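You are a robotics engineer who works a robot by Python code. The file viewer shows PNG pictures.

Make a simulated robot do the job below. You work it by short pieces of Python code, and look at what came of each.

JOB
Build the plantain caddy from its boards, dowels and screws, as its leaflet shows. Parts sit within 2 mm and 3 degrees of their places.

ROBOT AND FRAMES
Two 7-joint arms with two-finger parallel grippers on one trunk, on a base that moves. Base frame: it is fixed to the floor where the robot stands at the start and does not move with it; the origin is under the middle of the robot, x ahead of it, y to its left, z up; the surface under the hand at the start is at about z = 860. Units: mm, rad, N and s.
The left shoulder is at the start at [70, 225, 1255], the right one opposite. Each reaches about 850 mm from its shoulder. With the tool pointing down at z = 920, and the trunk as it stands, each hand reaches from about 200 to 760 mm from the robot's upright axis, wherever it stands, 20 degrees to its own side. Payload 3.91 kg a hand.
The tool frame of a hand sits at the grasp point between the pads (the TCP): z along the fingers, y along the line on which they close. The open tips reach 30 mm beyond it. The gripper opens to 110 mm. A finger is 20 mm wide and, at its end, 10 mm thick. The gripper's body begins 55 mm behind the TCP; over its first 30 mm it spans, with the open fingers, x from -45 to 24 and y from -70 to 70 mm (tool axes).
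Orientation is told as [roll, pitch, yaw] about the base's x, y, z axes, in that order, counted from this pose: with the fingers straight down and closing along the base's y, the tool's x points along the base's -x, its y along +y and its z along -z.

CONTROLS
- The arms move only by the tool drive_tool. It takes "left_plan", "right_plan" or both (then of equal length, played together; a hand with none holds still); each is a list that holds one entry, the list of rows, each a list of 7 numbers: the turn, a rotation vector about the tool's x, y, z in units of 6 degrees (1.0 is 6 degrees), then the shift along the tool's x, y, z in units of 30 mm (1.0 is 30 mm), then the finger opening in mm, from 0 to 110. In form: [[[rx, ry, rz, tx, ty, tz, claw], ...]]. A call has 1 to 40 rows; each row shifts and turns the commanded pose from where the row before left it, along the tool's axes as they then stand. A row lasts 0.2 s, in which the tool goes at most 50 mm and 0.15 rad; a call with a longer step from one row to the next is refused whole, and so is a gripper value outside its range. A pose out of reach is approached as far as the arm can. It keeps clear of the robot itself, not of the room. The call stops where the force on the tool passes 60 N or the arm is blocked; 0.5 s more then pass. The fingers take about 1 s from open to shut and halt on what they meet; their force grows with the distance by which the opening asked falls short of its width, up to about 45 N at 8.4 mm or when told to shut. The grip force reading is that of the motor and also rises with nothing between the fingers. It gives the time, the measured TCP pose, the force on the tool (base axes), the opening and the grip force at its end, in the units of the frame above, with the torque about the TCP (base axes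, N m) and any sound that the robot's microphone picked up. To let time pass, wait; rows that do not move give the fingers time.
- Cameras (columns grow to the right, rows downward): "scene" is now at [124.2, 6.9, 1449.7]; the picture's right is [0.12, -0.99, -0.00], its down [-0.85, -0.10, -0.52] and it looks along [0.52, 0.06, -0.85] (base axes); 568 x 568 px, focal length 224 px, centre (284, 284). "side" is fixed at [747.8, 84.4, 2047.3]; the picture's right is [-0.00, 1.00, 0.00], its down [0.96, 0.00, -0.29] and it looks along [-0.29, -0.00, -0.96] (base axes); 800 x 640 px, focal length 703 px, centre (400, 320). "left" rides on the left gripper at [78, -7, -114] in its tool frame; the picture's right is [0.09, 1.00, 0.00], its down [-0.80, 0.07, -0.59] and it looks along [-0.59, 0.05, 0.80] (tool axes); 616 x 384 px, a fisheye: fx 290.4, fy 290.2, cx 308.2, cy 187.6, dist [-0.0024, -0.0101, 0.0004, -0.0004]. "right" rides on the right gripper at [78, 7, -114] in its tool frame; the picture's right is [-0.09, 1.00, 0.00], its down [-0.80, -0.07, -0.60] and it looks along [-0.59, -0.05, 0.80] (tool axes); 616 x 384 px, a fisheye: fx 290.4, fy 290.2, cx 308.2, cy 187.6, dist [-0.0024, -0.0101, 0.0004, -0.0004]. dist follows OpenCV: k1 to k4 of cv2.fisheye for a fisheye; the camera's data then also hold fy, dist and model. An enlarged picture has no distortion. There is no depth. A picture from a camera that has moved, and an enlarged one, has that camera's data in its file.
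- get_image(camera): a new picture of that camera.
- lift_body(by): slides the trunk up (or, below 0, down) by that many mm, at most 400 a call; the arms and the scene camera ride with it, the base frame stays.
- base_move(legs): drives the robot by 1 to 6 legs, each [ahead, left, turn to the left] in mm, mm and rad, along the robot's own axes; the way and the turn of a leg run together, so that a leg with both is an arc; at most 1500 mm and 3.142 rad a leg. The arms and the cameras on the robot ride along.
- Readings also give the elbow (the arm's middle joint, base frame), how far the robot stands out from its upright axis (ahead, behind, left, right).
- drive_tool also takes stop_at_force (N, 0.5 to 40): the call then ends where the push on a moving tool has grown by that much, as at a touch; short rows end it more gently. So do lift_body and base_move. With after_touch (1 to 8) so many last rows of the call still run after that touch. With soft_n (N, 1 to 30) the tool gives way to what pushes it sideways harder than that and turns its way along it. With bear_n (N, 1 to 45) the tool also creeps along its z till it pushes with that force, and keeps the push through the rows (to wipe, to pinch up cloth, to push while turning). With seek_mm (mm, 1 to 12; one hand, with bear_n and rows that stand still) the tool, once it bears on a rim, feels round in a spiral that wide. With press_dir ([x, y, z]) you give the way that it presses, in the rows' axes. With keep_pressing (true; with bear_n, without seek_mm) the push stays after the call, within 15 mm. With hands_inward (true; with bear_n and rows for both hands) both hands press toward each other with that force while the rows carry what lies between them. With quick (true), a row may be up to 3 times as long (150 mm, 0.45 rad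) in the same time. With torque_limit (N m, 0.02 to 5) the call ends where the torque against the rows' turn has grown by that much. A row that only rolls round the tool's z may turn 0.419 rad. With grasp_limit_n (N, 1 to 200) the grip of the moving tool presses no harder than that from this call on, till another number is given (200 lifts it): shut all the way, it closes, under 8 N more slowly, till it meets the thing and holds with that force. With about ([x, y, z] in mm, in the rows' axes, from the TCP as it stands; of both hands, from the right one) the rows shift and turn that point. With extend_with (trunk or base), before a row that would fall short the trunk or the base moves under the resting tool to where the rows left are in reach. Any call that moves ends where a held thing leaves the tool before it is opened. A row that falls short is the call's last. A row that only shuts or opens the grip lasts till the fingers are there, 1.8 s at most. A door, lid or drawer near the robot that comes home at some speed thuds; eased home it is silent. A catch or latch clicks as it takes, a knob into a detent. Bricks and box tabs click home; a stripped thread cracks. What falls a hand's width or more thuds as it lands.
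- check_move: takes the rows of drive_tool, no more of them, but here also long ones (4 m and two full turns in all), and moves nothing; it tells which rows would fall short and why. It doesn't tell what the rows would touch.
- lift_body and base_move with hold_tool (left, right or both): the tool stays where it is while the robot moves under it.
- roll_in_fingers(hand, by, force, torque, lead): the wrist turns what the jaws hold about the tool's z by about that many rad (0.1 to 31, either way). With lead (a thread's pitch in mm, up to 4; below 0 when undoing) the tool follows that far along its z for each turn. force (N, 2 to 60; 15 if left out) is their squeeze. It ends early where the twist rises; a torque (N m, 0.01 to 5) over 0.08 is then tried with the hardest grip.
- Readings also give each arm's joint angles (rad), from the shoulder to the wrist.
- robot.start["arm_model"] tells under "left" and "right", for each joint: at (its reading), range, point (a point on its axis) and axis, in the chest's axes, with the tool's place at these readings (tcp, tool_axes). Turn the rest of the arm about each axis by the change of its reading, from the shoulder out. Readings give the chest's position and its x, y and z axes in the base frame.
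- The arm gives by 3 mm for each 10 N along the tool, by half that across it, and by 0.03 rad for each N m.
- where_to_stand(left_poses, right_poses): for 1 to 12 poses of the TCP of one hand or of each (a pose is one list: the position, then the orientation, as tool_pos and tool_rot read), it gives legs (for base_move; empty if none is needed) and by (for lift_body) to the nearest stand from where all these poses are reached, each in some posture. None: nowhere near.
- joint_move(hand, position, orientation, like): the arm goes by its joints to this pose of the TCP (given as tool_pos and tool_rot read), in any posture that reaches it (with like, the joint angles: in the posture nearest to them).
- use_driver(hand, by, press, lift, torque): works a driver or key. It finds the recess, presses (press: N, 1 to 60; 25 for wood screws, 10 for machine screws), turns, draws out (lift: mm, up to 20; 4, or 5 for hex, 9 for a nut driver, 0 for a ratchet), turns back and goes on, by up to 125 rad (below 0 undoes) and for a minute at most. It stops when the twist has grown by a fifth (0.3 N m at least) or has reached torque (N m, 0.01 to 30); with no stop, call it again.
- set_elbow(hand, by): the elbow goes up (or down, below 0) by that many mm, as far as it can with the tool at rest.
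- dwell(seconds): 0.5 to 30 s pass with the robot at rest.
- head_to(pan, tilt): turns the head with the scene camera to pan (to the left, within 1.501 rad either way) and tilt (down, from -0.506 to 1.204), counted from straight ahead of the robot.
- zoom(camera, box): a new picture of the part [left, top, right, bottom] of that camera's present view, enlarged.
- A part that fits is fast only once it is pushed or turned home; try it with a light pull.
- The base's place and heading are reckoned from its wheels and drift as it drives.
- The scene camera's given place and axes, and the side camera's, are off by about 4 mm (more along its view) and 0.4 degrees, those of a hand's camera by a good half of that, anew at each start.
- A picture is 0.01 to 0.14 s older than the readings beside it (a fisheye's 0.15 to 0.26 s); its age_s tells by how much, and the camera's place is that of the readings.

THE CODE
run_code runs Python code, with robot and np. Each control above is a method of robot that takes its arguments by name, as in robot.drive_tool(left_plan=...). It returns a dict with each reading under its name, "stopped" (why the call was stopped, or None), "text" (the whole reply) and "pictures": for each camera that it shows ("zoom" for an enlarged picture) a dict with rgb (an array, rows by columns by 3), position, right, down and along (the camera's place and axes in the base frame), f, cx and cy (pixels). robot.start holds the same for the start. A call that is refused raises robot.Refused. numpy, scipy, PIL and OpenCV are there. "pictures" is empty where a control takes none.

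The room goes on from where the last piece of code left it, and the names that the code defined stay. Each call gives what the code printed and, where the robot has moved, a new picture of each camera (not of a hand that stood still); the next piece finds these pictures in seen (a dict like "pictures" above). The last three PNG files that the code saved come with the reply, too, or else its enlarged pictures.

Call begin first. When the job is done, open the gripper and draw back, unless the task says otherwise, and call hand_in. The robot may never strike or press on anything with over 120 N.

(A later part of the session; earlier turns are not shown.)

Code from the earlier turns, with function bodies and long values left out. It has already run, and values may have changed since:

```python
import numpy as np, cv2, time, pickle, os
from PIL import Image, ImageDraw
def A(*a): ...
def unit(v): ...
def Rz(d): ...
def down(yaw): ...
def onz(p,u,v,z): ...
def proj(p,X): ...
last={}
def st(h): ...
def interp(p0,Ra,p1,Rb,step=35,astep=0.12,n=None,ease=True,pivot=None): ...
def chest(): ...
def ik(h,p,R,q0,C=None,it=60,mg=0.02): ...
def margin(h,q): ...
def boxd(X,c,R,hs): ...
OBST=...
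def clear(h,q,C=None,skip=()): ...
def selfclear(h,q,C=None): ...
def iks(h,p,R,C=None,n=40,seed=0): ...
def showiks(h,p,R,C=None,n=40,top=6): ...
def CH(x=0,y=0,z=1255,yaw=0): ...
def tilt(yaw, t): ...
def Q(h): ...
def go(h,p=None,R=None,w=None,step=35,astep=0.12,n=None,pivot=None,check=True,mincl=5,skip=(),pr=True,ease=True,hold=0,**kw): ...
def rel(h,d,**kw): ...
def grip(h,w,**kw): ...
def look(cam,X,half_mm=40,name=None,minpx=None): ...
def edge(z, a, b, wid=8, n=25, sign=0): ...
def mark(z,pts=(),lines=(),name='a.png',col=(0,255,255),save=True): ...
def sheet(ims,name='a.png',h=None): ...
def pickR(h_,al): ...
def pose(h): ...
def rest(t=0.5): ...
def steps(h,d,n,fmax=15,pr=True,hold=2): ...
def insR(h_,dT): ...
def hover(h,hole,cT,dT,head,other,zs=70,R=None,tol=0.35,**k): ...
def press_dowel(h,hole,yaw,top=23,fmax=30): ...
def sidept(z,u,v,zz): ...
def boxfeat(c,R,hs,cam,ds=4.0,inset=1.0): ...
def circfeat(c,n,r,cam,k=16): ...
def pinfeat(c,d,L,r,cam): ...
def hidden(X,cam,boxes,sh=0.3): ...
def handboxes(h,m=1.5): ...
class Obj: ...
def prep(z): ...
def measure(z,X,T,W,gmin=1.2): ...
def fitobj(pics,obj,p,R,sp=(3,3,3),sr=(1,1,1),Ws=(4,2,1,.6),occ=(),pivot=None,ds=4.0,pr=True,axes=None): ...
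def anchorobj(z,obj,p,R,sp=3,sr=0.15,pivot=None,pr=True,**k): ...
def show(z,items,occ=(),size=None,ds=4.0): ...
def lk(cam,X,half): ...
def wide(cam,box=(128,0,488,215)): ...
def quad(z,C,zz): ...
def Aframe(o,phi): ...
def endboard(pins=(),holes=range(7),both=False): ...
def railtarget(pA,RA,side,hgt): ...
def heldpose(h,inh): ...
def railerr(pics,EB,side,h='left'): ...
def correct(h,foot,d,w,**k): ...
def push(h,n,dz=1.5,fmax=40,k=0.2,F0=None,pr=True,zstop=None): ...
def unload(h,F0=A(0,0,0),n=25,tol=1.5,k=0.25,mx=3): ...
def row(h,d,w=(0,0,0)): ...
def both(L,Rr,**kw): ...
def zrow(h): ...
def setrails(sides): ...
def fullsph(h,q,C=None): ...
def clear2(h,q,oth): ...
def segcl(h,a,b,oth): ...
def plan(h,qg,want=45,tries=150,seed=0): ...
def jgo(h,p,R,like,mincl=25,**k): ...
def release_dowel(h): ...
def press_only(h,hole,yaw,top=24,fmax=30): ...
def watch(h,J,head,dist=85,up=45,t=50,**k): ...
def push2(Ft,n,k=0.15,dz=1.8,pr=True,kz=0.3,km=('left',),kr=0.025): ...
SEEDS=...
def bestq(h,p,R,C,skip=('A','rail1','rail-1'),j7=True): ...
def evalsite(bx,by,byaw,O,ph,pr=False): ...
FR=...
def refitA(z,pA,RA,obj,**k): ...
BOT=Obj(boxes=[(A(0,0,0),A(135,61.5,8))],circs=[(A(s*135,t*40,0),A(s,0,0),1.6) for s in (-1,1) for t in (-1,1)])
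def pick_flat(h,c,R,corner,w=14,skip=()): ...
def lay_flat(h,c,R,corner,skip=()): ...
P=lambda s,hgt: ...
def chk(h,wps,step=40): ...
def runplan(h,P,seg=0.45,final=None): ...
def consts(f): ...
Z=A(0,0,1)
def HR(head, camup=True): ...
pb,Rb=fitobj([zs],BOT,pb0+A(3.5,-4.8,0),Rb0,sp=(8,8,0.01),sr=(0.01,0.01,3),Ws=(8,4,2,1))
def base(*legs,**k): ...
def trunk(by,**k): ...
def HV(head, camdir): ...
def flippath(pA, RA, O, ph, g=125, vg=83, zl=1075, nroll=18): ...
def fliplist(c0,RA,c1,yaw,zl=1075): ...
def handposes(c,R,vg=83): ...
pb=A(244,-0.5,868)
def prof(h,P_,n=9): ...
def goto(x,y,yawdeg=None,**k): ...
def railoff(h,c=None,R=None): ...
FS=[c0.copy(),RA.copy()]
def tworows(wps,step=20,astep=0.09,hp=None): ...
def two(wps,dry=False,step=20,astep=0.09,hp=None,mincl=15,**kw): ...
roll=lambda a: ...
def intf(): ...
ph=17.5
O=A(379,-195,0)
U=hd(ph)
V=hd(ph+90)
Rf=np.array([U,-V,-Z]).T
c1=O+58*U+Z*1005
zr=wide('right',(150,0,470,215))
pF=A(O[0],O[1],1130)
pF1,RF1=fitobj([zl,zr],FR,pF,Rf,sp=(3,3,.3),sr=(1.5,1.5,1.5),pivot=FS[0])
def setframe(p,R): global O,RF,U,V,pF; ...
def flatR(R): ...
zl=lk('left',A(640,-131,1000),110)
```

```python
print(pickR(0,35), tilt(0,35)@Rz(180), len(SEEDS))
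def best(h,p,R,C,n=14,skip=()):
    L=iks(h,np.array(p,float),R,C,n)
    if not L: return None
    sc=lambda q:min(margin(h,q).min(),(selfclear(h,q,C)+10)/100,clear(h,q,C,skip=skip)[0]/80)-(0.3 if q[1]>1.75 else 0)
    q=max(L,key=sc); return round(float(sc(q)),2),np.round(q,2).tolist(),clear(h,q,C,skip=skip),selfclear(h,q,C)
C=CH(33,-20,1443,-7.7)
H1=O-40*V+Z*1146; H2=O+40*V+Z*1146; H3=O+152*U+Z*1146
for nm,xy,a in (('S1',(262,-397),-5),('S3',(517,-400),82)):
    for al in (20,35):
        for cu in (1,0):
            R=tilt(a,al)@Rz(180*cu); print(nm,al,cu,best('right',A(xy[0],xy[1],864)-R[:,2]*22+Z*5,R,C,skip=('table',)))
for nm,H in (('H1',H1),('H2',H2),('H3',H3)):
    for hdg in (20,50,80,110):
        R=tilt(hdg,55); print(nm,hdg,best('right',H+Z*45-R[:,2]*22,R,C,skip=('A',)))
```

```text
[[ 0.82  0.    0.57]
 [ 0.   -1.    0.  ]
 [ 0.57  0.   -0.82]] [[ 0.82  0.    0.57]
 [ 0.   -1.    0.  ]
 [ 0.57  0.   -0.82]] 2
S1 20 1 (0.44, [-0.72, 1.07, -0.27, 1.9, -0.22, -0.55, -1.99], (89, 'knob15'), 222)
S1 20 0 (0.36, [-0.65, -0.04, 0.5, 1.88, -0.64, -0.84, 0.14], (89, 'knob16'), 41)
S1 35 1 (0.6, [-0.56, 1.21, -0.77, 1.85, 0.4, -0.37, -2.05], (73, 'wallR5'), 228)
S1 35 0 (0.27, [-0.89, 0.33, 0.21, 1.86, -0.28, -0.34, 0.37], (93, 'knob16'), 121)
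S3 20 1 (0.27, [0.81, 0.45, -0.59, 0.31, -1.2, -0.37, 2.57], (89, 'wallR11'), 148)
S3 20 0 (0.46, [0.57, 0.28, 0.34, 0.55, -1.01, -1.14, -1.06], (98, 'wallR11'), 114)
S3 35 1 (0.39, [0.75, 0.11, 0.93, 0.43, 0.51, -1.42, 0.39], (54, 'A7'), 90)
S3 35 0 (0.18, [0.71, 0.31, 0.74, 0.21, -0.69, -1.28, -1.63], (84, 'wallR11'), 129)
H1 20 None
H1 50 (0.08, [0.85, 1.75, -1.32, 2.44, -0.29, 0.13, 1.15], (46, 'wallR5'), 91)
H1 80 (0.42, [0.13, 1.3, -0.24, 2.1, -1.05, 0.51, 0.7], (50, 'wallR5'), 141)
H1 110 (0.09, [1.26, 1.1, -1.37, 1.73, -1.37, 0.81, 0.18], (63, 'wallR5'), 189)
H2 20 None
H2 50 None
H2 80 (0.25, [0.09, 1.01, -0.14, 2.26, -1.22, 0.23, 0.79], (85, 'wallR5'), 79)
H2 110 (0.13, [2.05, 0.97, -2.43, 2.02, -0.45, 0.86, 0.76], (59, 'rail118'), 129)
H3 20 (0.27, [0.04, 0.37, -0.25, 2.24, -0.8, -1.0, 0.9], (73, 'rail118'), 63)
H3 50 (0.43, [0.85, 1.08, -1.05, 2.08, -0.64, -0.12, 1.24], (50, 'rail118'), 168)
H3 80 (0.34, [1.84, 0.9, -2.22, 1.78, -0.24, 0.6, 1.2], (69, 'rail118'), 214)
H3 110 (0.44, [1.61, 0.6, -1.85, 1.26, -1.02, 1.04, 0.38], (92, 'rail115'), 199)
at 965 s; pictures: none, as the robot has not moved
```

```python
for stand in [(33,-20,1443,-7.7),(0,-20,1443,-7.7),(0,-20,1443,0),(-40,0,1443,-7.7)]:
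    C=CH(*stand); print('STAND',stand)
    for nm,p in (('d1',H1+Z*180),('d2',H2+Z*180),('d2lo',H2+Z*150),('rack',A(641,-132,1016))):
        o=[best('right',p,down(y),C,n=10) for y in (20,110)]; o=[x for x in o if x]
        print('  ',nm,max(o,key=lambda x:x[0]) if o else None)
    print('   Lbot',best('left',O+49*V+Z*1085,HV(ph-90,Z),C,skip=('A','rail1','rail-1')))
```

```text
STAND (33, -20, 1443, -7.7)
   d1 (0.27, [2.59, 0.68, -2.22, 2.18, -1.2, 0.66, 2.45], (147, 'wallR5'), 90)
   d2 (0.27, [2.65, 0.48, -2.16, 2.24, -0.97, 0.72, 1.22], (199, 'wallR5'), 56)
   d2lo (0.25, [2.57, 0.47, -2.17, 2.26, -0.95, 0.63, 1.23], (199, 'wallR5'), 52)
   rack (0.21, [0.78, -0.19, -0.23, 0.71, -0.43, -1.5, -1.33], (17, 'A11'), 33)
   Lbot (0.5, [0.58, 0.68, -1.78, 1.83, 0.56, 0.18, -2.5], (147, 'bot19'), 99)
STAND (0, -20, 1443, -7.7)
   d1 (0.27, [2.53, 0.61, -2.23, 2.05, -1.2, 0.65, 2.39], (161, 'wallR5'), 112)
   d2 (0.37, [2.6, 0.42, -2.19, 2.12, -0.98, 0.72, 1.14], (212, 'wallR5'), 77)
   d2lo (0.36, [2.53, 0.42, -2.2, 2.14, -0.96, 0.63, 1.15], (203, 'A16'), 73)
   rack (0.11, [0.99, -0.29, -0.16, 0.33, 0.09, -1.35, -1.81], (24, 'A15'), 61)
   Lbot (0.63, [0.76, 0.64, -1.93, 1.76, 0.66, 0.16, -2.35], (147, 'bot19'), 102)
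STAND (0, -20, 1443, 0)
   d1 (0.18, [2.69, 0.75, -2.39, 2.17, -1.21, 0.65, 0.86], (151, 'wallR5'), 110)
   d2 (0.29, [2.57, 0.64, -2.14, 2.22, -1.17, 0.67, 2.71], (182, 'wallR5'), 73)
   d2lo (0.27, [2.47, 0.65, -2.13, 2.24, -1.17, 0.57, 2.73], (178, 'wallR5'), 72)
   rack (0.3, [0.99, -0.03, -0.3, 0.41, -0.92, -1.27, -0.84], (24, 'A15'), 85)
   Lbot (0.49, [0.53, 0.57, -1.57, 1.71, 0.27, 0.25, -2.52], (147, 'bot19'), 93)
STAND (-40, 0, 1443, -7.7)
   d1 (0.25, [2.48, 0.57, -2.27, 1.89, -1.22, 0.66, 2.25], (189, 'wallR5'), 136)
   d2 (0.31, [2.46, 0.46, -2.14, 1.96, -1.15, 0.68, 2.51], (220, 'wallR5'), 104)
   d2lo (0.34, [2.39, 0.46, -2.14, 1.99, -1.13, 0.59, 2.53], (203, 'A15'), 103)
   rack None
   Lbot (0.39, [1.0, 0.48, -2.17, 1.61, 0.83, 0.07, -2.11], (147, 'bot19'), 109)
at 965 s; pictures: none, as the robot has not moved
```

```python
for stand in [(33,-20,1443,-7.7),(30,-30,1443,-2)]:
    C=CH(*stand); print('STAND',stand)
    for y in (20,110):
        print('yaw',y); showiks('right',A(641,-132,1016),down(y),C,n=40,top=6)
    for y in (20,60,110):
        q=A(2.6,0.6,-2.2,2.2,-1.1,0.7,2.45-np.radians(y-20)*0.9); out=[]
        for p in (H1+Z*185,A(500,-190,1335),A(600,-140,1320),A(641,-132,1200),A(641,-132,1100),A(641,-132,1016)):
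            q,ok=ik('right',p,down(y),q,C); print('   ',y,ok,np.round(q,2).tolist(),clear('right',q,C),selfclear('right',q,C))
```

```text
STAND (33, -20, 1443, -7.7)
yaw 20
  q [1.33, -0.32, -2.48, 0.26, -1.02, 0.7, 1.97] mg 0.08 el [354.0, -182.0, 1363.0] (-10, 'A18') 80
  q [0.85, -0.38, -0.14, 0.53, 0.81, -1.38, -0.91] mg 0.02 el [309.0, -168.0, 1277.0] (-10, 'A18') 33
  q [0.76, -0.3, -0.25, 0.7, 0.48, -1.49, -0.57] mg 0.10 el [294.0, -187.0, 1251.0] (-10, 'A18') 23
  q [0.73, -0.22, -0.24, 0.76, -0.1, -1.53, -0.06] mg 0.18 el [291.0, -208.0, 1241.0] (-10, 'A18') 25
  q [1.2, -0.22, -0.67, 0.05, -1.04, -0.92, 0.91] mg 0.02 el [357.0, -212.0, 1355.0] (-10, 'A18') 87
  q [0.73, -0.24, -0.26, 0.76, 0.11, -1.53, -0.24] mg 0.16 el [289.0, -202.0, 1241.0] (-10, 'A18') 23
yaw 110
  q [0.78, -0.19, -0.23, 0.71, -0.43, -1.5, -1.33] mg 0.21 el [299.0, -219.0, 1249.0] (17, 'A11') 33
  q [0.74, -0.22, -0.24, 0.76, -0.17, -1.53, -1.56] mg 0.19 el [292.0, -211.0, 1242.0] (14, 'A11') 26
  q [1.34, -0.32, -2.48, 0.26, -1.02, 0.7, 0.4] mg 0.08 el [354.0, -182.0, 1364.0] (24, 'A15') 80
  q [1.43, -0.26, -2.55, 0.48, -0.88, 0.71, 0.59] mg 0.02 el [364.0, -201.0, 1388.0] (24, 'A15') 92
  q [1.37, -0.38, 2.38, 0.36, 0.96, 0.7, 2.37] mg 0.02 el [359.0, -190.0, 1375.0] (24, 'A15') 86
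  q [0.86, -0.38, -0.13, 0.52, 0.82, -1.38, -2.49] mg 0.02 el [309.0, -168.0, 1278.0] (24, 'A15') 34
    20 True [2.64, 0.66, -2.26, 2.18, -1.16, 0.68, 2.46] (153, 'wallR5') 89
    20 True [2.45, 0.33, -2.27, 1.72, -1.1, 0.76, 2.37] (233, 'wallR5') 124
    20 True [2.25, -0.03, -2.37, 1.18, -1.07, 0.93, 2.25] (166, 'wallF19') 93
    20 True [1.94, -0.14, -2.47, 0.93, -0.94, 0.84, 2.27] (125, 'wallF19') 92
    20 True [1.72, -0.17, -2.51, 0.82, -0.85, 0.73, 2.29] (43, 'A18') 103
    20 True [1.43, -0.26, -2.55, 0.48, -0.88, 0.71, 2.16] (-10, 'A18') 92
    60 True [2.64, 0.65, -2.27, 2.18, -1.15, 0.69, 1.76] (154, 'wallR5') 89
    60 True [2.45, 0.32, -2.28, 1.72, -1.09, 0.76, 1.67] (233, 'wallR5') 124
    60 True [2.25, -0.03, -2.38, 1.18, -1.07, 0.93, 1.55] (154, 'wallF16') 93
    60 True [1.95, -0.14, -2.47, 0.94, -0.94, 0.84, 1.57] (113, 'wallF16') 92
    60 True [1.72, -0.17, -2.52, 0.82, -0.84, 0.73, 1.6] (42, 'A15') 103
    60 True [1.43, -0.26, -2.55, 0.48, -0.88, 0.71, 1.46] (10, 'A18') 92
    110 True [2.65, 0.65, -2.28, 2.18, -1.15, 0.69, 0.89] (155, 'wallR5') 89
    110 True [2.46, 0.32, -2.28, 1.72, -1.09, 0.77, 0.8] (234, 'wallR5') 124
    110 True [2.25, -0.03, -2.38, 1.18, -1.06, 0.93, 0.69] (151, 'wallF16') 93
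    110 True [1.95, -0.14, -2.47, 0.94, -0.93, 0.84, 0.71] (110, 'wallF16') 92
    110 True [1.73, -0.17, -2.52, 0.83, -0.84, 0.73, 0.73] (30, 'A15') 103
    110 True [1.43, -0.26, -2.55, 0.48, -0.88, 0.71, 0.59] (24, 'A15') 92
STAND (30, -30, 1443, -2)
yaw 20
  q [1.43, -0.07, -2.22, 0.58, -1.06, 0.43, 2.0] mg 0.33 el [387.0, -229.0, 1391.0] (-10, 'A18') 108
  q [0.89, -0.38, 0.06, 0.51, 1.13, -1.26, -1.23] mg 0.03 el [327.0, -155.0, 1285.0] (-10, 'A18') 41
  q [0.67, -0.2, -0.24, 0.87, 0.43, -1.57, -0.5] mg 0.20 el [293.0, -198.0, 1227.0] (-10, 'A18') 20
  q [1.27, -0.13, -1.46, 0.19, -1.3, -0.2, 1.46] mg 0.16 el [376.0, -208.0, 1358.0] (-10, 'A18') 93
  q [0.7, -0.23, -0.24, 0.81, 0.63, -1.54, -0.69] mg 0.17 el [298.0, -190.0, 1235.0] (-10, 'A18') 20
  q [0.65, -0.15, -0.19, 0.91, -0.07, -1.58, -0.07] mg 0.25 el [290.0, -213.0, 1221.0] (-10, 'A18') 24
yaw 110
  q [0.79, -0.09, -0.18, 0.71, -0.86, -1.48, -0.91] mg 0.32 el [321.0, -235.0, 1249.0] (21, 'A9') 49
  q [1.46, -0.07, -2.32, 0.64, -0.99, 0.5, 0.52] mg 0.25 el [389.0, -230.0, 1399.0] (24, 'A15') 109
  q [0.7, -0.12, -0.15, 0.85, -0.52, -1.56, -1.24] mg 0.28 el [302.0, -224.0, 1230.0] (13, 'A9') 33
  q [1.3, -0.12, -1.72, 0.28, -1.28, 0.03, 0.03] mg 0.19 el [378.0, -211.0, 1362.0] (24, 'A15') 95
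  q [1.24, -0.1, -1.26, 0.2, -1.3, -0.39, -0.18] mg 0.17 el [376.0, -216.0, 1354.0] (24, 'A15') 95
  q [0.67, -0.14, -0.17, 0.89, -0.27, -1.58, -1.46] mg 0.26 el [294.0, -218.0, 1224.0] (10, 'A9') 27
    20 True [2.7, 0.76, -2.3, 2.25, -1.22, 0.68, 2.5] (135, 'wallR5') 88
    20 True [2.49, 0.43, -2.3, 1.8, -1.13, 0.73, 2.41] (216, 'wallR5') 131
    20 True [2.27, 0.1, -2.37, 1.28, -1.09, 0.87, 2.29] (166, 'wallF19') 110
    20 True [1.98, 0.0, -2.44, 1.07, -0.95, 0.76, 2.31] (125, 'wallF19') 104
    20 True [1.77, -0.02, -2.48, 0.97, -0.85, 0.65, 2.33] (43, 'A18') 115
    20 True [1.55, -0.09, -2.55, 0.76, -0.77, 0.63, 2.33] (-10, 'A18') 111
    60 True [2.7, 0.75, -2.31, 2.25, -1.21, 0.68, 1.81] (136, 'wallR5') 88
    60 True [2.49, 0.43, -2.31, 1.8, -1.13, 0.73, 1.71] (216, 'wallR5') 131
    60 True [2.28, 0.1, -2.38, 1.28, -1.09, 0.87, 1.59] (154, 'wallF16') 110
    60 True [1.98, 0.0, -2.45, 1.07, -0.95, 0.76, 1.62] (113, 'wallF16') 104
    60 True [1.77, -0.03, -2.48, 0.97, -0.85, 0.65, 1.64] (42, 'A15') 115
    60 True [1.55, -0.09, -2.55, 0.76, -0.77, 0.63, 1.63] (10, 'A18') 111
    110 True [2.71, 0.75, -2.31, 2.25, -1.2, 0.68, 0.94] (137, 'wallR5') 88
    110 True [2.5, 0.43, -2.31, 1.8, -1.12, 0.74, 0.84] (217, 'wallR5') 130
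    110 True [2.28, 0.1, -2.38, 1.29, -1.08, 0.87, 0.73] (151, 'wallF16') 110
    110 True [1.98, 0.0, -2.45, 1.07, -0.94, 0.77, 0.75] (110, 'wallF16') 104
    110 True [1.77, -0.03, -2.49, 0.97, -0.84, 0.65, 0.77] (30, 'A15') 115
    110 True [1.55, -0.09, -2.55, 0.76, -0.77, 0.63, 0.75] (24, 'A15') 111
at 965 s; pictures: none, as the robot has not moved
```

```python
chk('right',[(A(450,-350,1100),tilt(100,80)),(A(400,-365,1200),tilt(88,60))])
chk('left',[(A(340,90,1020),tilt(-80,90)),(A(300,150,1020),tilt(-88,90))])
go('right',A(450,-350,1100),tilt(100,80),pr=False); go('right',A(400,-365,1200),tilt(88,60)); print(clear('right',Q('right')))
go('left',A(340,70,1020),tilt(-80,90),pr=False); go('left',A(300,130,1020),tilt(-88,90)); print(clear('left',Q('left')))
```

```text
6 every row is in reach {'ok': True, 'cl': (42, 'wallR5'), 'sc': 221, 'mg': 0.17}
6 every row is in reach {'ok': True, 'cl': (44, 'table18'), 'sc': 124, 'mg': 0.44}
right p [ 400.6 -363.5 1201.2] z [0.026, 0.863, -0.505] y [-0.999, 0.033, 0.004] F [0.1, 0.2, 0.2] M [0.01, 0.02, 0.04] w 104.9 g 0.1 | q [2.12, 1.46, -2.08, 1.76, -1.26, 1.07, 0.39] el [86.0, -551.0, 1360.0] 
(40, 'wallR5')
left p [ 301.3  129.6 1017.9] z [0.04, -0.999, 0.003] y [0.999, 0.04, 0.003] F [-0.1, -0.3, 0.3] M [0.0, 0.0, 0.0] w 104.8 g 0.1 | q [-0.44, 1.52, -0.76, 2.04, 0.23, 1.0, 0.56] el [170.0, 493.0, 1312.0] 
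(55, 'table18')
at 972 s; pictures: scene, right, left, side
```

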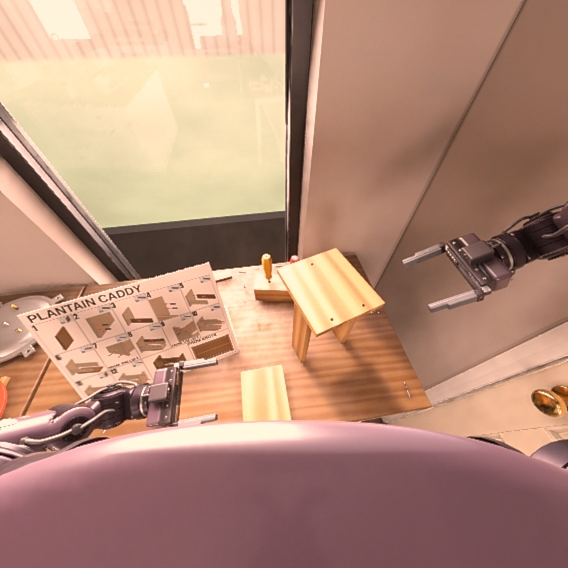

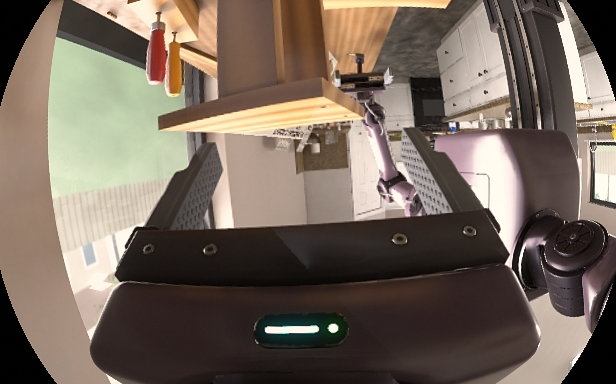

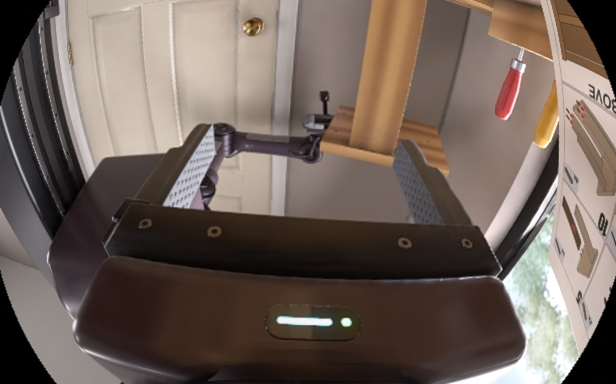

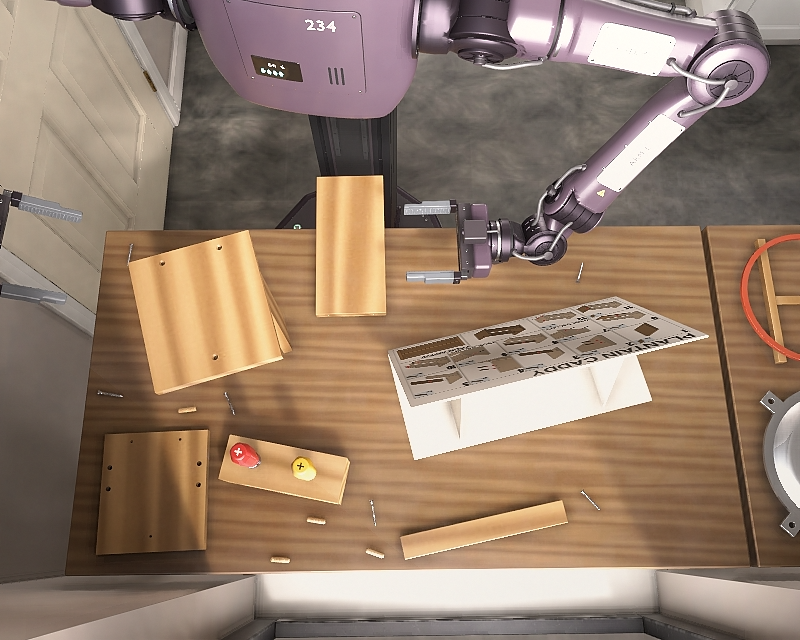

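```python
base([-170,0,0]); st('left')
Rg=HV(-87.7,[-1,0,0])
chk('left',[(A(135,150,1000),Rg),(A(140,125,900),Rg),(A(145,105,868),Rg),(A(147,48,868),Rg)])
go('left',A(132,150,990),Rg,w=60); go('left',A(135,140,915),Rg,step=20,stop_at_force=8)
zl=wide('left',(150,0,470,215))
pb1,Rb1=fitobj([zl],BOT,pb,Rb,sp=(6,6,1),sr=(.2,.2,1.5),Ws=(8,4,2,1,.6)); print(pb1,np.degrees(np.arctan2(Rb1[1,0],Rb1[0,0])))
sheet([show(zl,[(BOT,pb1,Rb1)])])
```

```text
base [-135.8, 6.4, -0.127] chest [-133.7, 3.4, 1344.0] None
left p [ 129.3  153.4 1019.2] z [0.034, -0.999, 0.003] y [0.999, 0.034, 0.005] F [-0.5, 0.0, -0.2] M [0.01, 0.05, 0.01] w 104.8 g 0.1 | q [-0.43, 1.52, -0.76, 2.04, 0.22, 1.0, 0.56] el [3.0, 515.0, 1310.0] 
18 every row is in reach {'ok': True, 'cl': (4, 'table19'), 'sc': 135, 'mg': 0.49}
left p [134.2 149.4 988.3] z [0.039, -0.999, 0.0] y [-0.004, -0.0, -1.0] F [-0.3, 0.8, 0.8] M [0.03, 0.01, 0.01] w 59.7 g 0.1 | q [-0.48, 1.38, -0.65, 1.95, 0.01, 1.01, 2.01] el [-14.0, 512.0, 1276.0] 
left p [134.5 140.7 916.1] z [0.041, -0.999, 0.002] y [-0.001, -0.002, -1.0] F [0.3, -0.6, -0.6] M [0.01, 0.01, -0.03] w 59.7 g 0.0 | q [-0.23, 1.14, -0.83, 1.68, -0.26, 1.04, 1.78] el [-19.0, 486.0, 1205.0] 
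fit n [181] in 0.77 d [-0.3   2.33 -3.77] rot [-0.52  0.02 -0.58] sd [0.3 1.5 0.3] [0.07 0.03 0.08]
[243.7    1.83 864.23] 1.7942230704416229
at 981 s; pictures: scene, right, left, side, a.png
```

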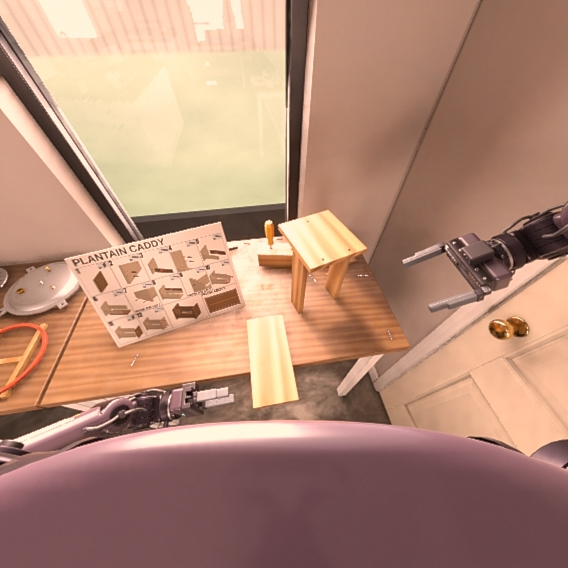

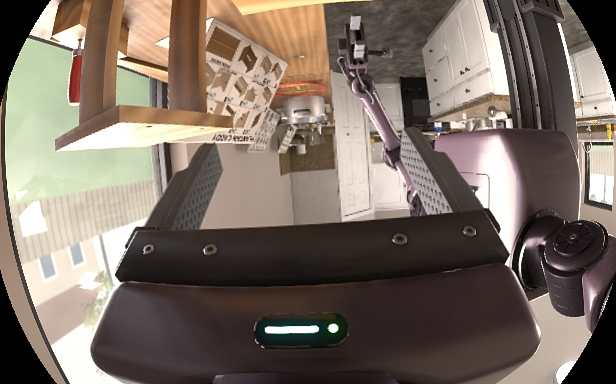

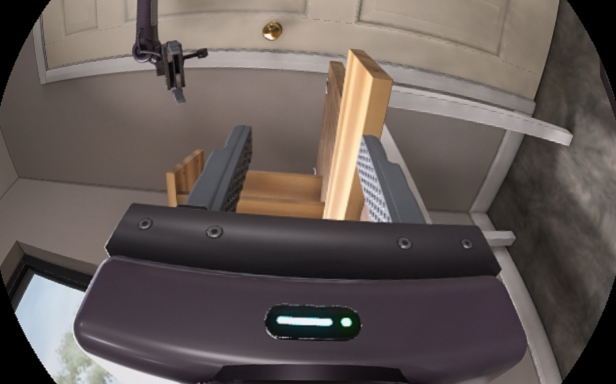

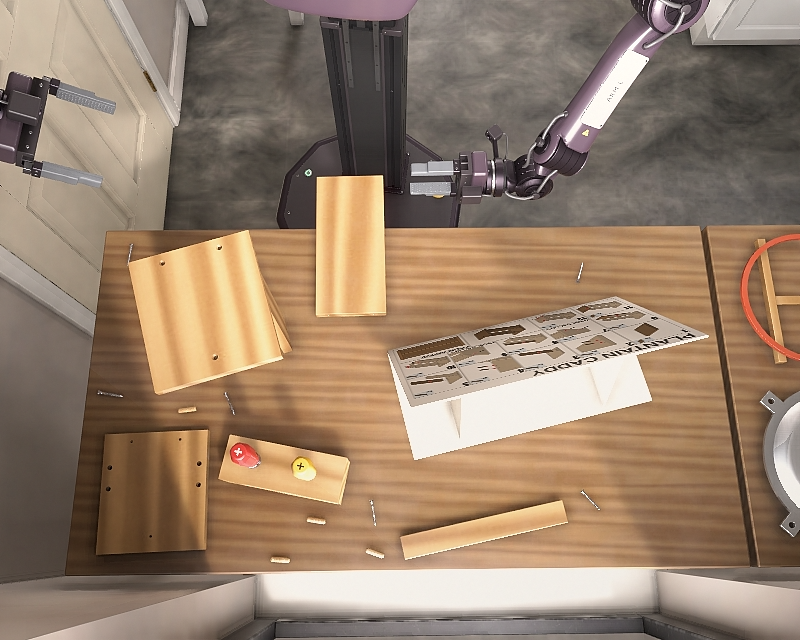

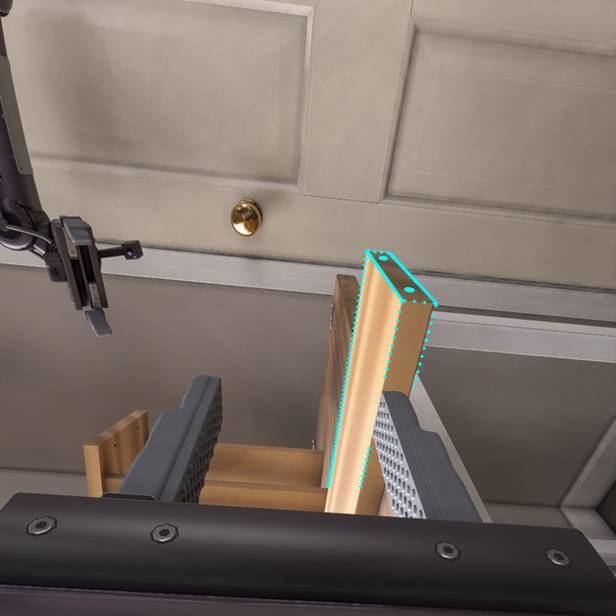

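```python
z1=lk('left',A(109,-2,868),45)
go('left',A(135,125,868),Rg,step=15,stop_at_force=8,hold=1,mincl=0); rest()
z2=lk('left',A(109,-2,868),45)
sheet([show(z1,[(BOT,pb1,Rb1)]),show(z2,[(BOT,A(244,1,868),Rb1)])]); Image.fromarray(z2['rgb']).resize((1232,1232)).save('b.png')
```

```text
left p [133.8 124.5 867.7] z [0.041, -0.999, 0.002] y [-0.003, -0.002, -1.0] F [-0.1, 0.6, -0.3] M [-0.03, 0.01, -0.01] w 59.7 g 0.1 | q [-0.1, 0.99, -0.96, 1.49, -0.35, 1.06, 1.68] el [-13.0, 457.0, 1165.0]
at 984 s; pictures: scene, left, side, a.png, b.png
```

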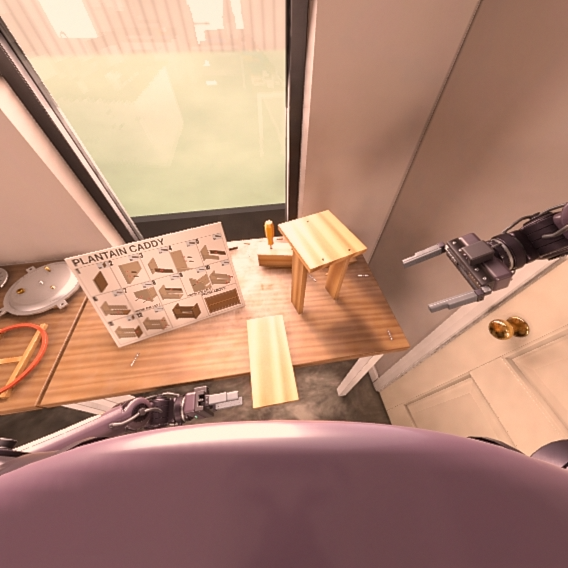

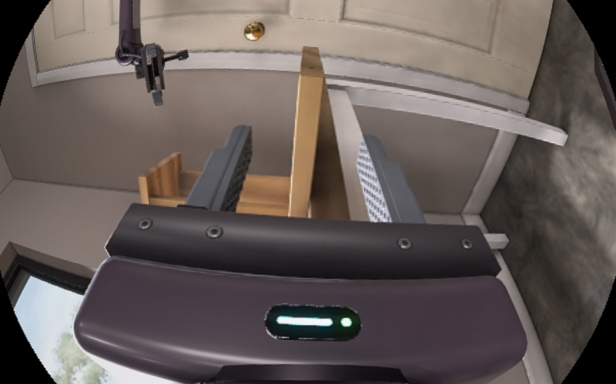

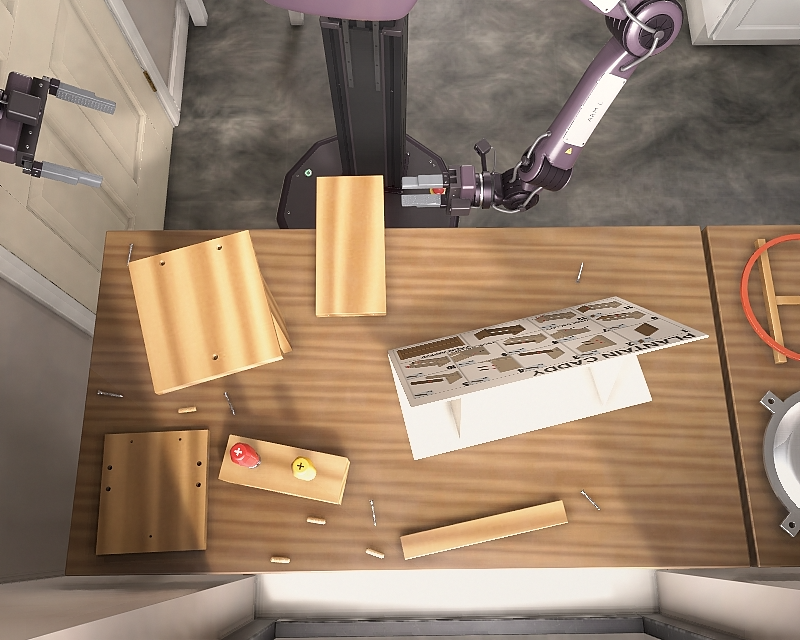

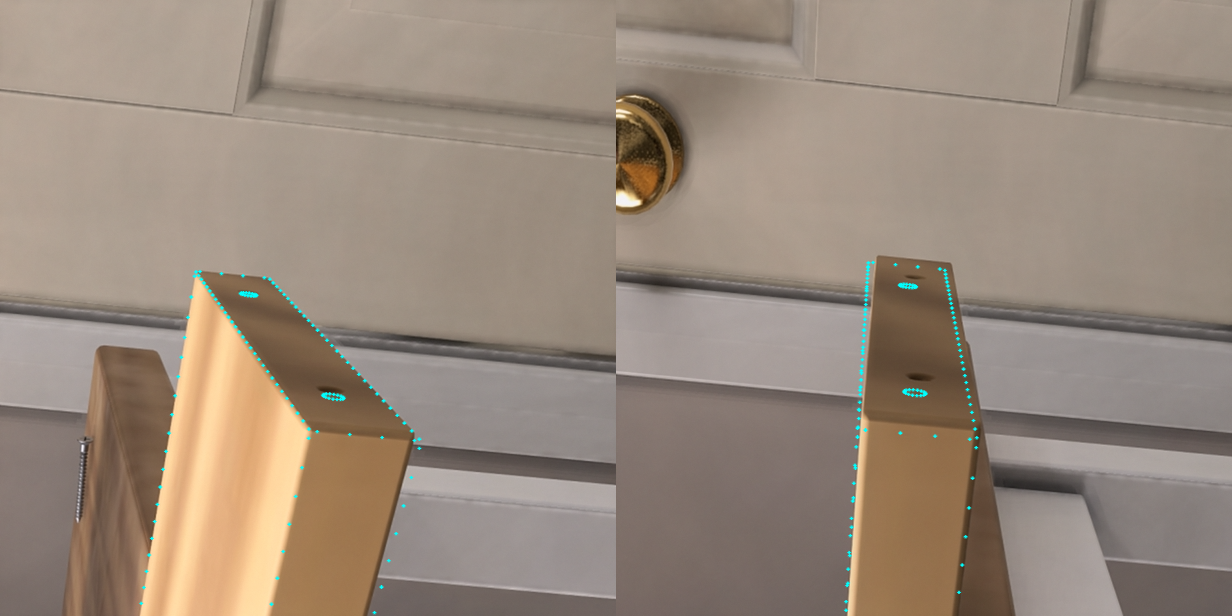

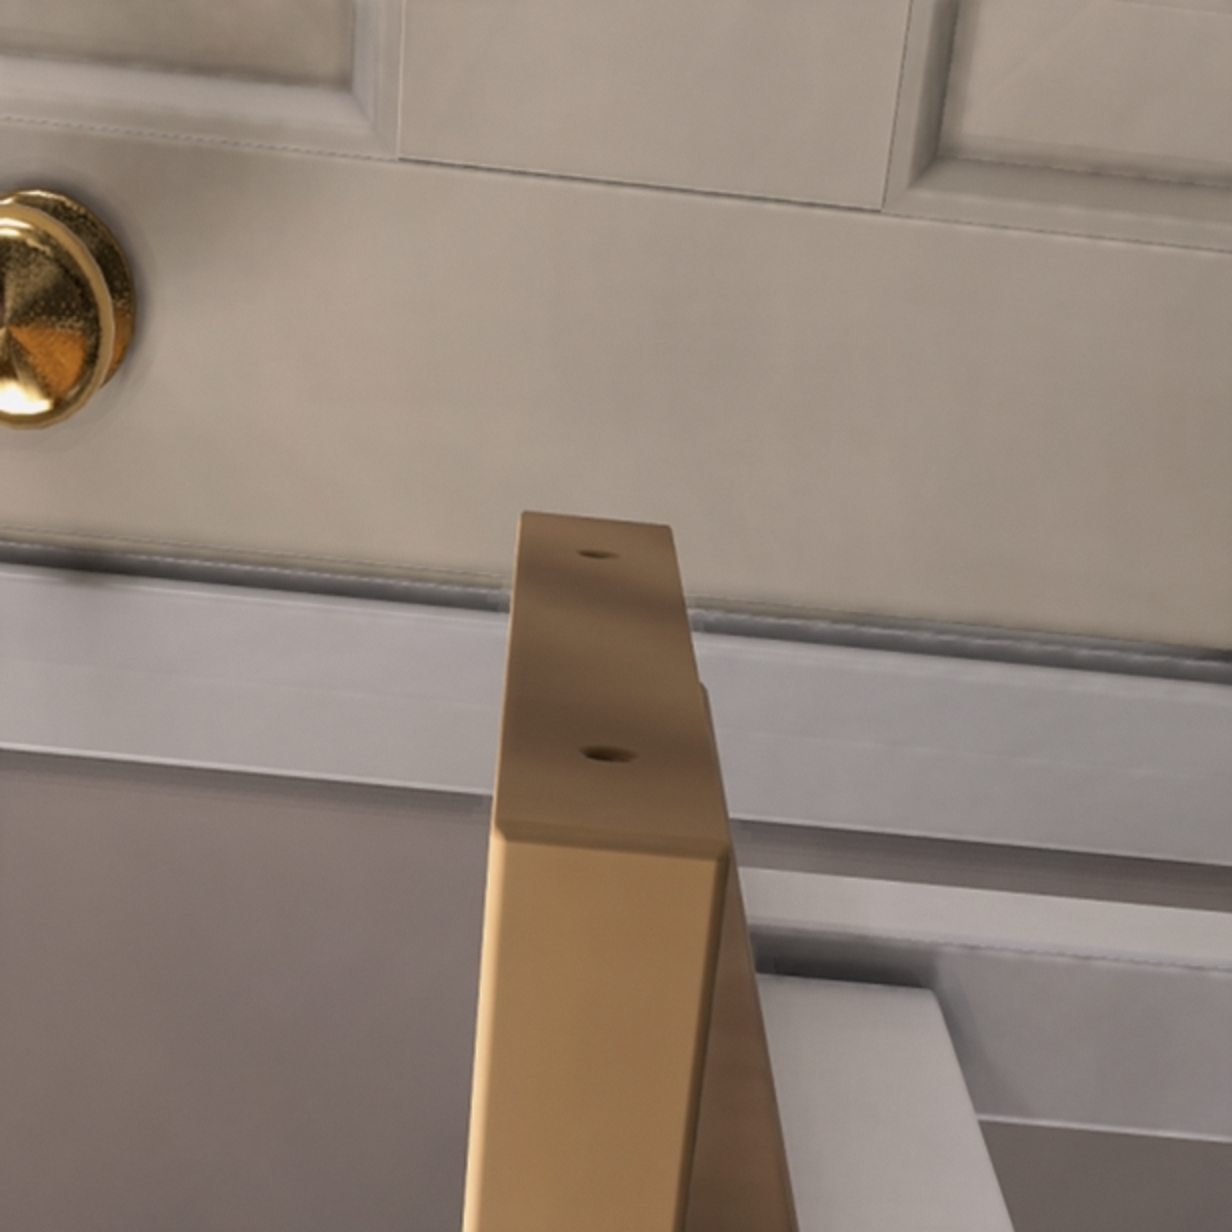

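```python
for wdt in (61,61.5,62):
    BOT.boxes[0][1][1]=wdt
    pb1,Rb1=fitobj([z1,z2],BOT,A(242,1,867.5),Rb,sp=(4,6,2),sr=(.4,.4,1.5),Ws=(4,2,1,.6),pivot=A(109,0,868),ds=2); print(wdt,pb1,np.degrees(np.arctan2(Rb1[1,0],Rb1[0,0])))
BOT.boxes[0][1][1]=61.5
pb1,Rb1=fitobj([z1,z2],BOT,A(242,1,867.5),Rb,sp=(4,6,2),sr=(.4,.4,1.5),Ws=(4,2,1,.6),pivot=A(109,0,868),ds=2)
sheet([show(z1,[(BOT,pb1,Rb1)]),show(z2,[(BOT,pb1,Rb1)])])
print('table edge',onz(z1,108,347,860), 'end',pb1-135*Rb1[:,0])
```

```text
fit n [220, 172] in 0.61 d [-0.63  9.64 -0.48] rot [0.29 0.51 0.18] sd [0.05 0.22 0.03] [0.04 0.09 0.04]
61 [241.36  11.07 865.85] 2.5563416621041473
fit n [219, 174] in 0.60 d [-0.58  9.3  -0.5 ] rot [0.34 0.54 0.22] sd [0.05 0.21 0.03] [0.04 0.09 0.04]
61.5 [241.41  10.82 865.74] 2.5999609816177784
fit n [221, 179] in 0.58 d [-0.52  8.9  -0.54] rot [0.38 0.58 0.25] sd [0.05 0.22 0.03] [0.04 0.09 0.04]
62 [241.47  10.49 865.63] 2.6286910124085145
fit n [219, 174] in 0.60 d [-0.58  9.3  -0.5 ] rot [0.34 0.54 0.22] sd [0.05 0.21 0.03] [0.04 0.09 0.04]
table edge [ 196.18 -356.04  860.  ] end [106.55   4.7  866.98]
at 984 s; pictures: a.png
```

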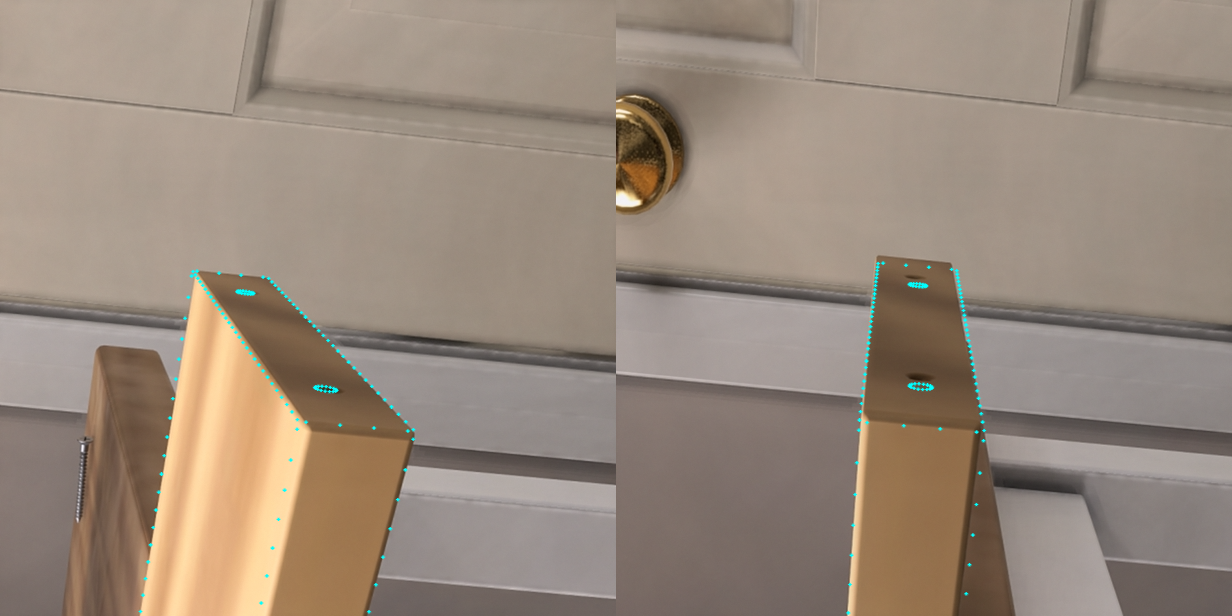

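```python
for z in (z1,z2):
    p_,R_=fitobj([z],BOT,A(242,3,867.5),Rb,sp=(4,6,2),sr=(.15,.15,.4),Ws=(4,2,1,.6),pivot=A(109,0,868),ds=2); print(p_,p_-135*R_[:,0])
zs=look('side',A(180,0,870),150); zs['occ']=handboxes('left')
ps,Rs=fitobj([zs],BOT,A(245,-8,868),Rb,sp=(8,8,0.01),sr=(0.01,0.01,3),Ws=(8,4,2,1)); print(ps,'tcp',pose('left')[0])
e=edge(zs,proj(zs,A(213,70,860)),proj(zs,A(213,130,860)),wid=25); print(e)
sheet([mark(dict(zs,rgb=show(zs,[(BOT,ps,Rs)])),pts=[proj(zs,A(x,90,860)) for x in (200,210,220)]+[proj(zs,pose('left')[0]+A(0,0,44)+pose('left')[1][:,2]*30)],save=False)])
```

```text
fit n [235] in 0.88 d [ 1.97 -3.4  -3.53] rot [-0.27  0.04 -0.31] sd [0.19 0.81 0.19] [0.07 0.07 0.06]
[243.99  -1.12 863.87] [109.07  -5.99 863.98]
fit n [197] in 0.69 d [ 1.06 -2.91 -0.46] rot [-0.04 -0.09 -0.66] sd [0.18 0.73 0.03] [0.04 0.14 0.07]
[243.08  -1.45 867.26] [108.15  -5.48 867.03]
fit n [200] in 0.98 d [0.77 0.94 0.  ] rot [-0.   0.  -0.6] sd [0.06 0.03 0.01] [0.01 0.01 0.02]
[245.77  -7.06 868.  ] tcp [133.9  124.79 868.26]
(array([[551.04, 386.8 ],
       [680.83, 385.56]]), np.float64(1.0))
at 984 s; pictures: a.png
```

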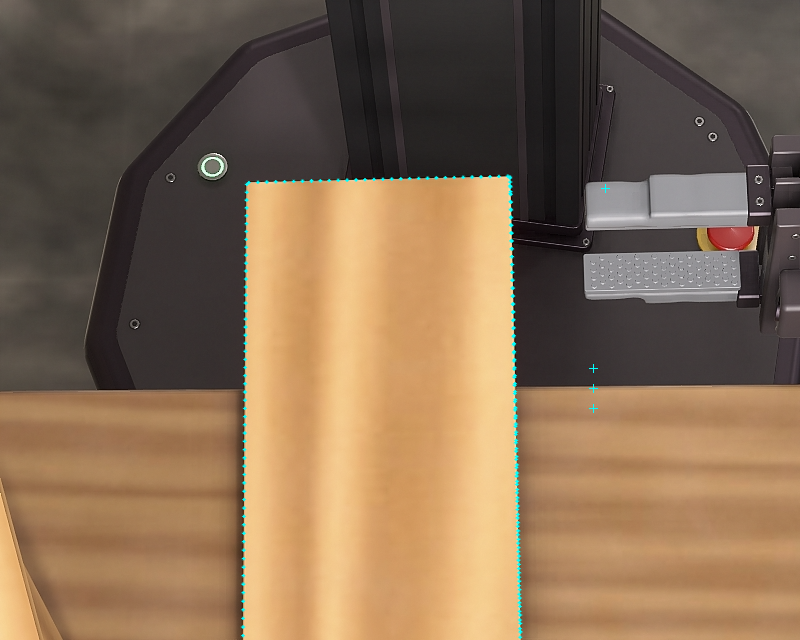

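```python
Rg=HV(-88.1,[-1,0,0])
go('left',A(143,100,867.3),Rg,w=40,step=12,mincl=-5,skip=('bot',),pr=False,stop_at_force=6); assert not last['stopped']
go('left',A(146,48,867.3),Rg,step=10,mincl=-5,skip=('bot',),stop_at_force=6,hold=1); assert not last['stopped']
grip('left',0); rest(0.8); st('left')
zg=wide('left',(200,20,420,215)); pf,Rf_=zg['fused']
pg,Rg_=fitobj([zg],BOT,A(242.5,2,867.3),Rz(1.9),sp=(4,6,1),sr=(.4,.4,1),Ws=(4,2,1,.6),pivot=A(109,0,868),ds=2)
sheet([show(zg,[(BOT,pg,Rg_)],ds=2)]); print(pg, Rf_.T@(pg-pf), Rf_.T@Rg_)
```

```text
left p [144.4  46.5 867.9] z [0.035, -0.999, 0.001] y [0.004, -0.001, -1.0] F [0.6, -0.4, 0.0] M [0.01, -0.04, -0.02] w 40.2 g 0.0 | q [-0.04, 0.85, -0.98, 1.51, -0.37, 0.9, 1.68] el [-4.0, 430.0, 1133.0] 
left p [144.3  47.5 868.4] z [0.035, -0.999, 0.001] y [0.002, -0.001, -1.0] F [0.2, -1.4, -0.2] M [0.01, -0.01, 0.04] w 15.8 g 45.4 | q [-0.04, 0.85, -0.98, 1.51, -0.37, 0.9, 1.68] el [-3.0, 432.0, 1136.0] 
fit n [195] in 0.85 d [ 0.77 -1.08 -0.  ] rot [-0.04 -0.36 -0.33] sd [0.13 0.43 0.03] [0.04 0.24 0.06]
[243.28   0.16 868.15] [-96.95  -0.41  51.17] [[-1.   -0.01  0.  ]
 [-0.   -0.   -1.  ]
 [ 0.01 -1.    0.  ]]
at 990 s; pictures: scene, left, side, a.png
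```

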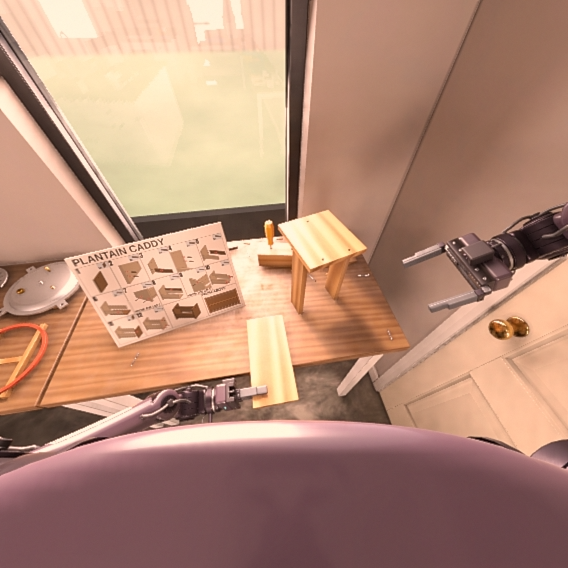

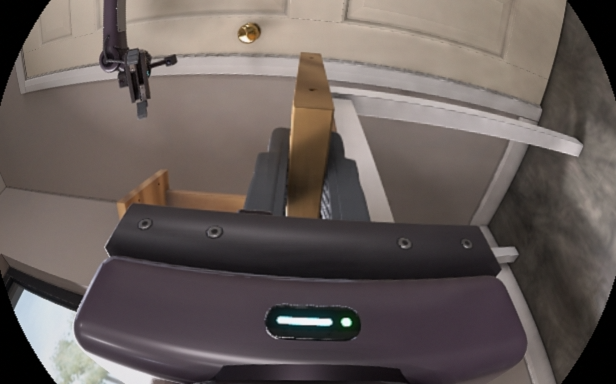

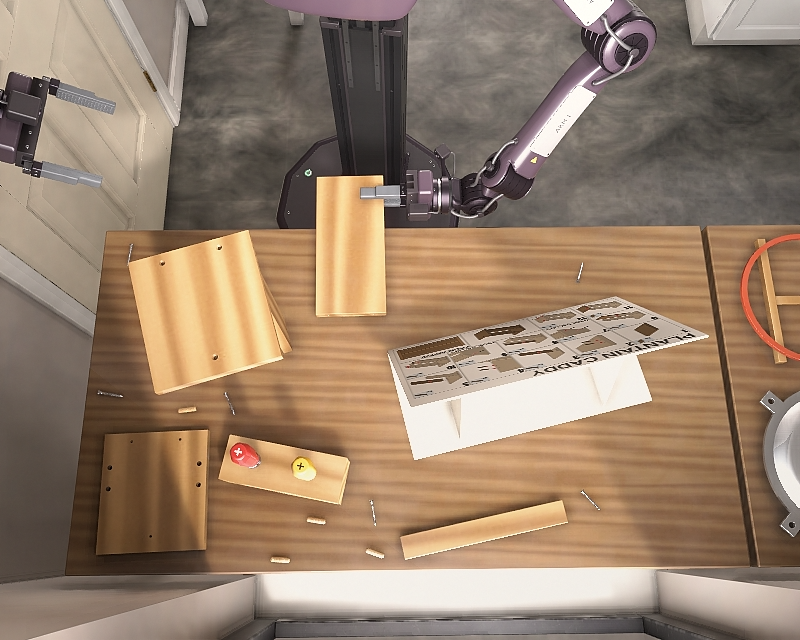

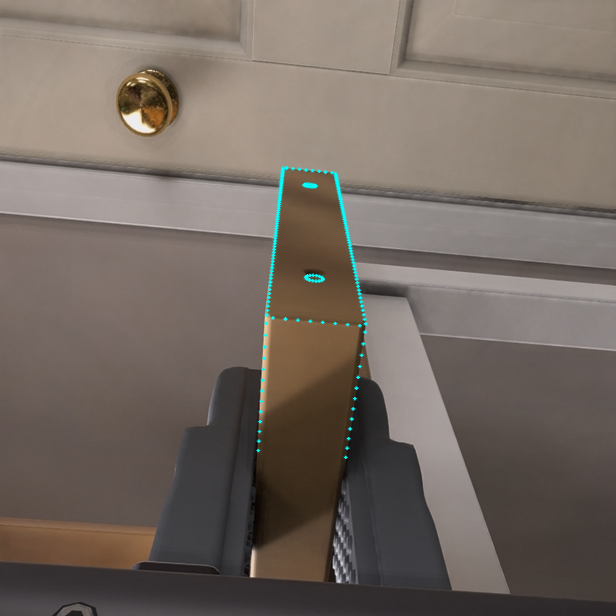

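```python
OBST.pop('bot',None)
INH={'left':(A(-97,0,51),np.array([[-1,0,0],[0,0,-1],[0,-1,0.]]),A(135,61.5,8)),'right':None}
def boxpts(hs,ds=25):
    g=[np.linspace(-x,x,max(2,int(2*x/ds)+1)) for x in hs]; return np.array(np.meshgrid(*g)).reshape(3,-1).T
def heldclear(h,path,skip=()):
    c,Rr,hs=INH[h]; B=boxpts(hs)@Rr.T+c; best={}; cc,Rc=chest(); ob=dict(OBST); ob['chest']=(cc+Rc@A(55,0,-45),Rc,A(135,150,130)); ob['col']=(cc+Rc@A(-60,0,-500),Rc,A(90,80,500))
    o_='left' if h=='right' else 'right'; S=fullsph(o_,Q(o_))
    for p,R in path:
        X=B@R.T+p
        for k,b in ob.items():
            if k not in skip: best[k]=min(best.get(k,1e9),boxd(X,*b).min())
        best['oarm']=min(best.get('oarm',1e9),(np.linalg.norm(X[:,None]-S[None,:,:3],axis=2)-S[None,:,3]).min())
    return sorted([(round(float(v)),k) for k,v in best.items()])[:3]
def mkpath(h,wps,step=30,astep=0.11):
    p0,Ra=pose(h); path=[]
    for p,R in wps: path+=interp(p0,Ra,np.array(p,float),R,step,astep,None,False,None); p0,Ra=np.array(p,float),R
    return path
rel('left',[-3,0,25],step=6); rest(); st('left')
wps=[(A(160,60,960),Rg@Rz(30)),(A(220,80,1040),Rg@Rz(90)),(A(335,100,1125),Rg@Rz(100)),(A(335,100,1125),Rg@Rz(185)),(A(335,100,1125),Rg@Rz(270))]
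print(heldclear('left',mkpath('left',wps))); chk('left',wps)
sheet([wide('left',(200,20,420,215))])
```

```text
left p [143.5  46.9 891.4] z [0.034, -0.999, 0.001] y [-0.006, -0.001, -1.0] F [-0.2, 0.2, -4.7] M [0.15, 0.34, -0.01] w 15.8 g 45.0 | q [-0.09, 0.91, -0.92, 1.62, -0.36, 0.85, 1.72] el [-10.0, 443.0, 1145.0] 
left p [143.4  47.  891.1] z [0.034, -0.999, 0.001] y [-0.006, -0.001, -1.0] F [0.6, 0.1, -3.9] M [0.19, 0.34, -0.02] w 15.8 g 45.1 | q [-0.09, 0.91, -0.92, 1.62, -0.36, 0.85, 1.72] el [-10.0, 443.0, 1145.0] 
[(32, 'table'), (34, 'chest'), (52, 'rail-1')]
38 every row is in reach {'ok': True, 'cl': (20, 'table15'), 'sc': 132, 'mg': 0.53}
at 992 s; pictures: scene, left, side, a.png
```

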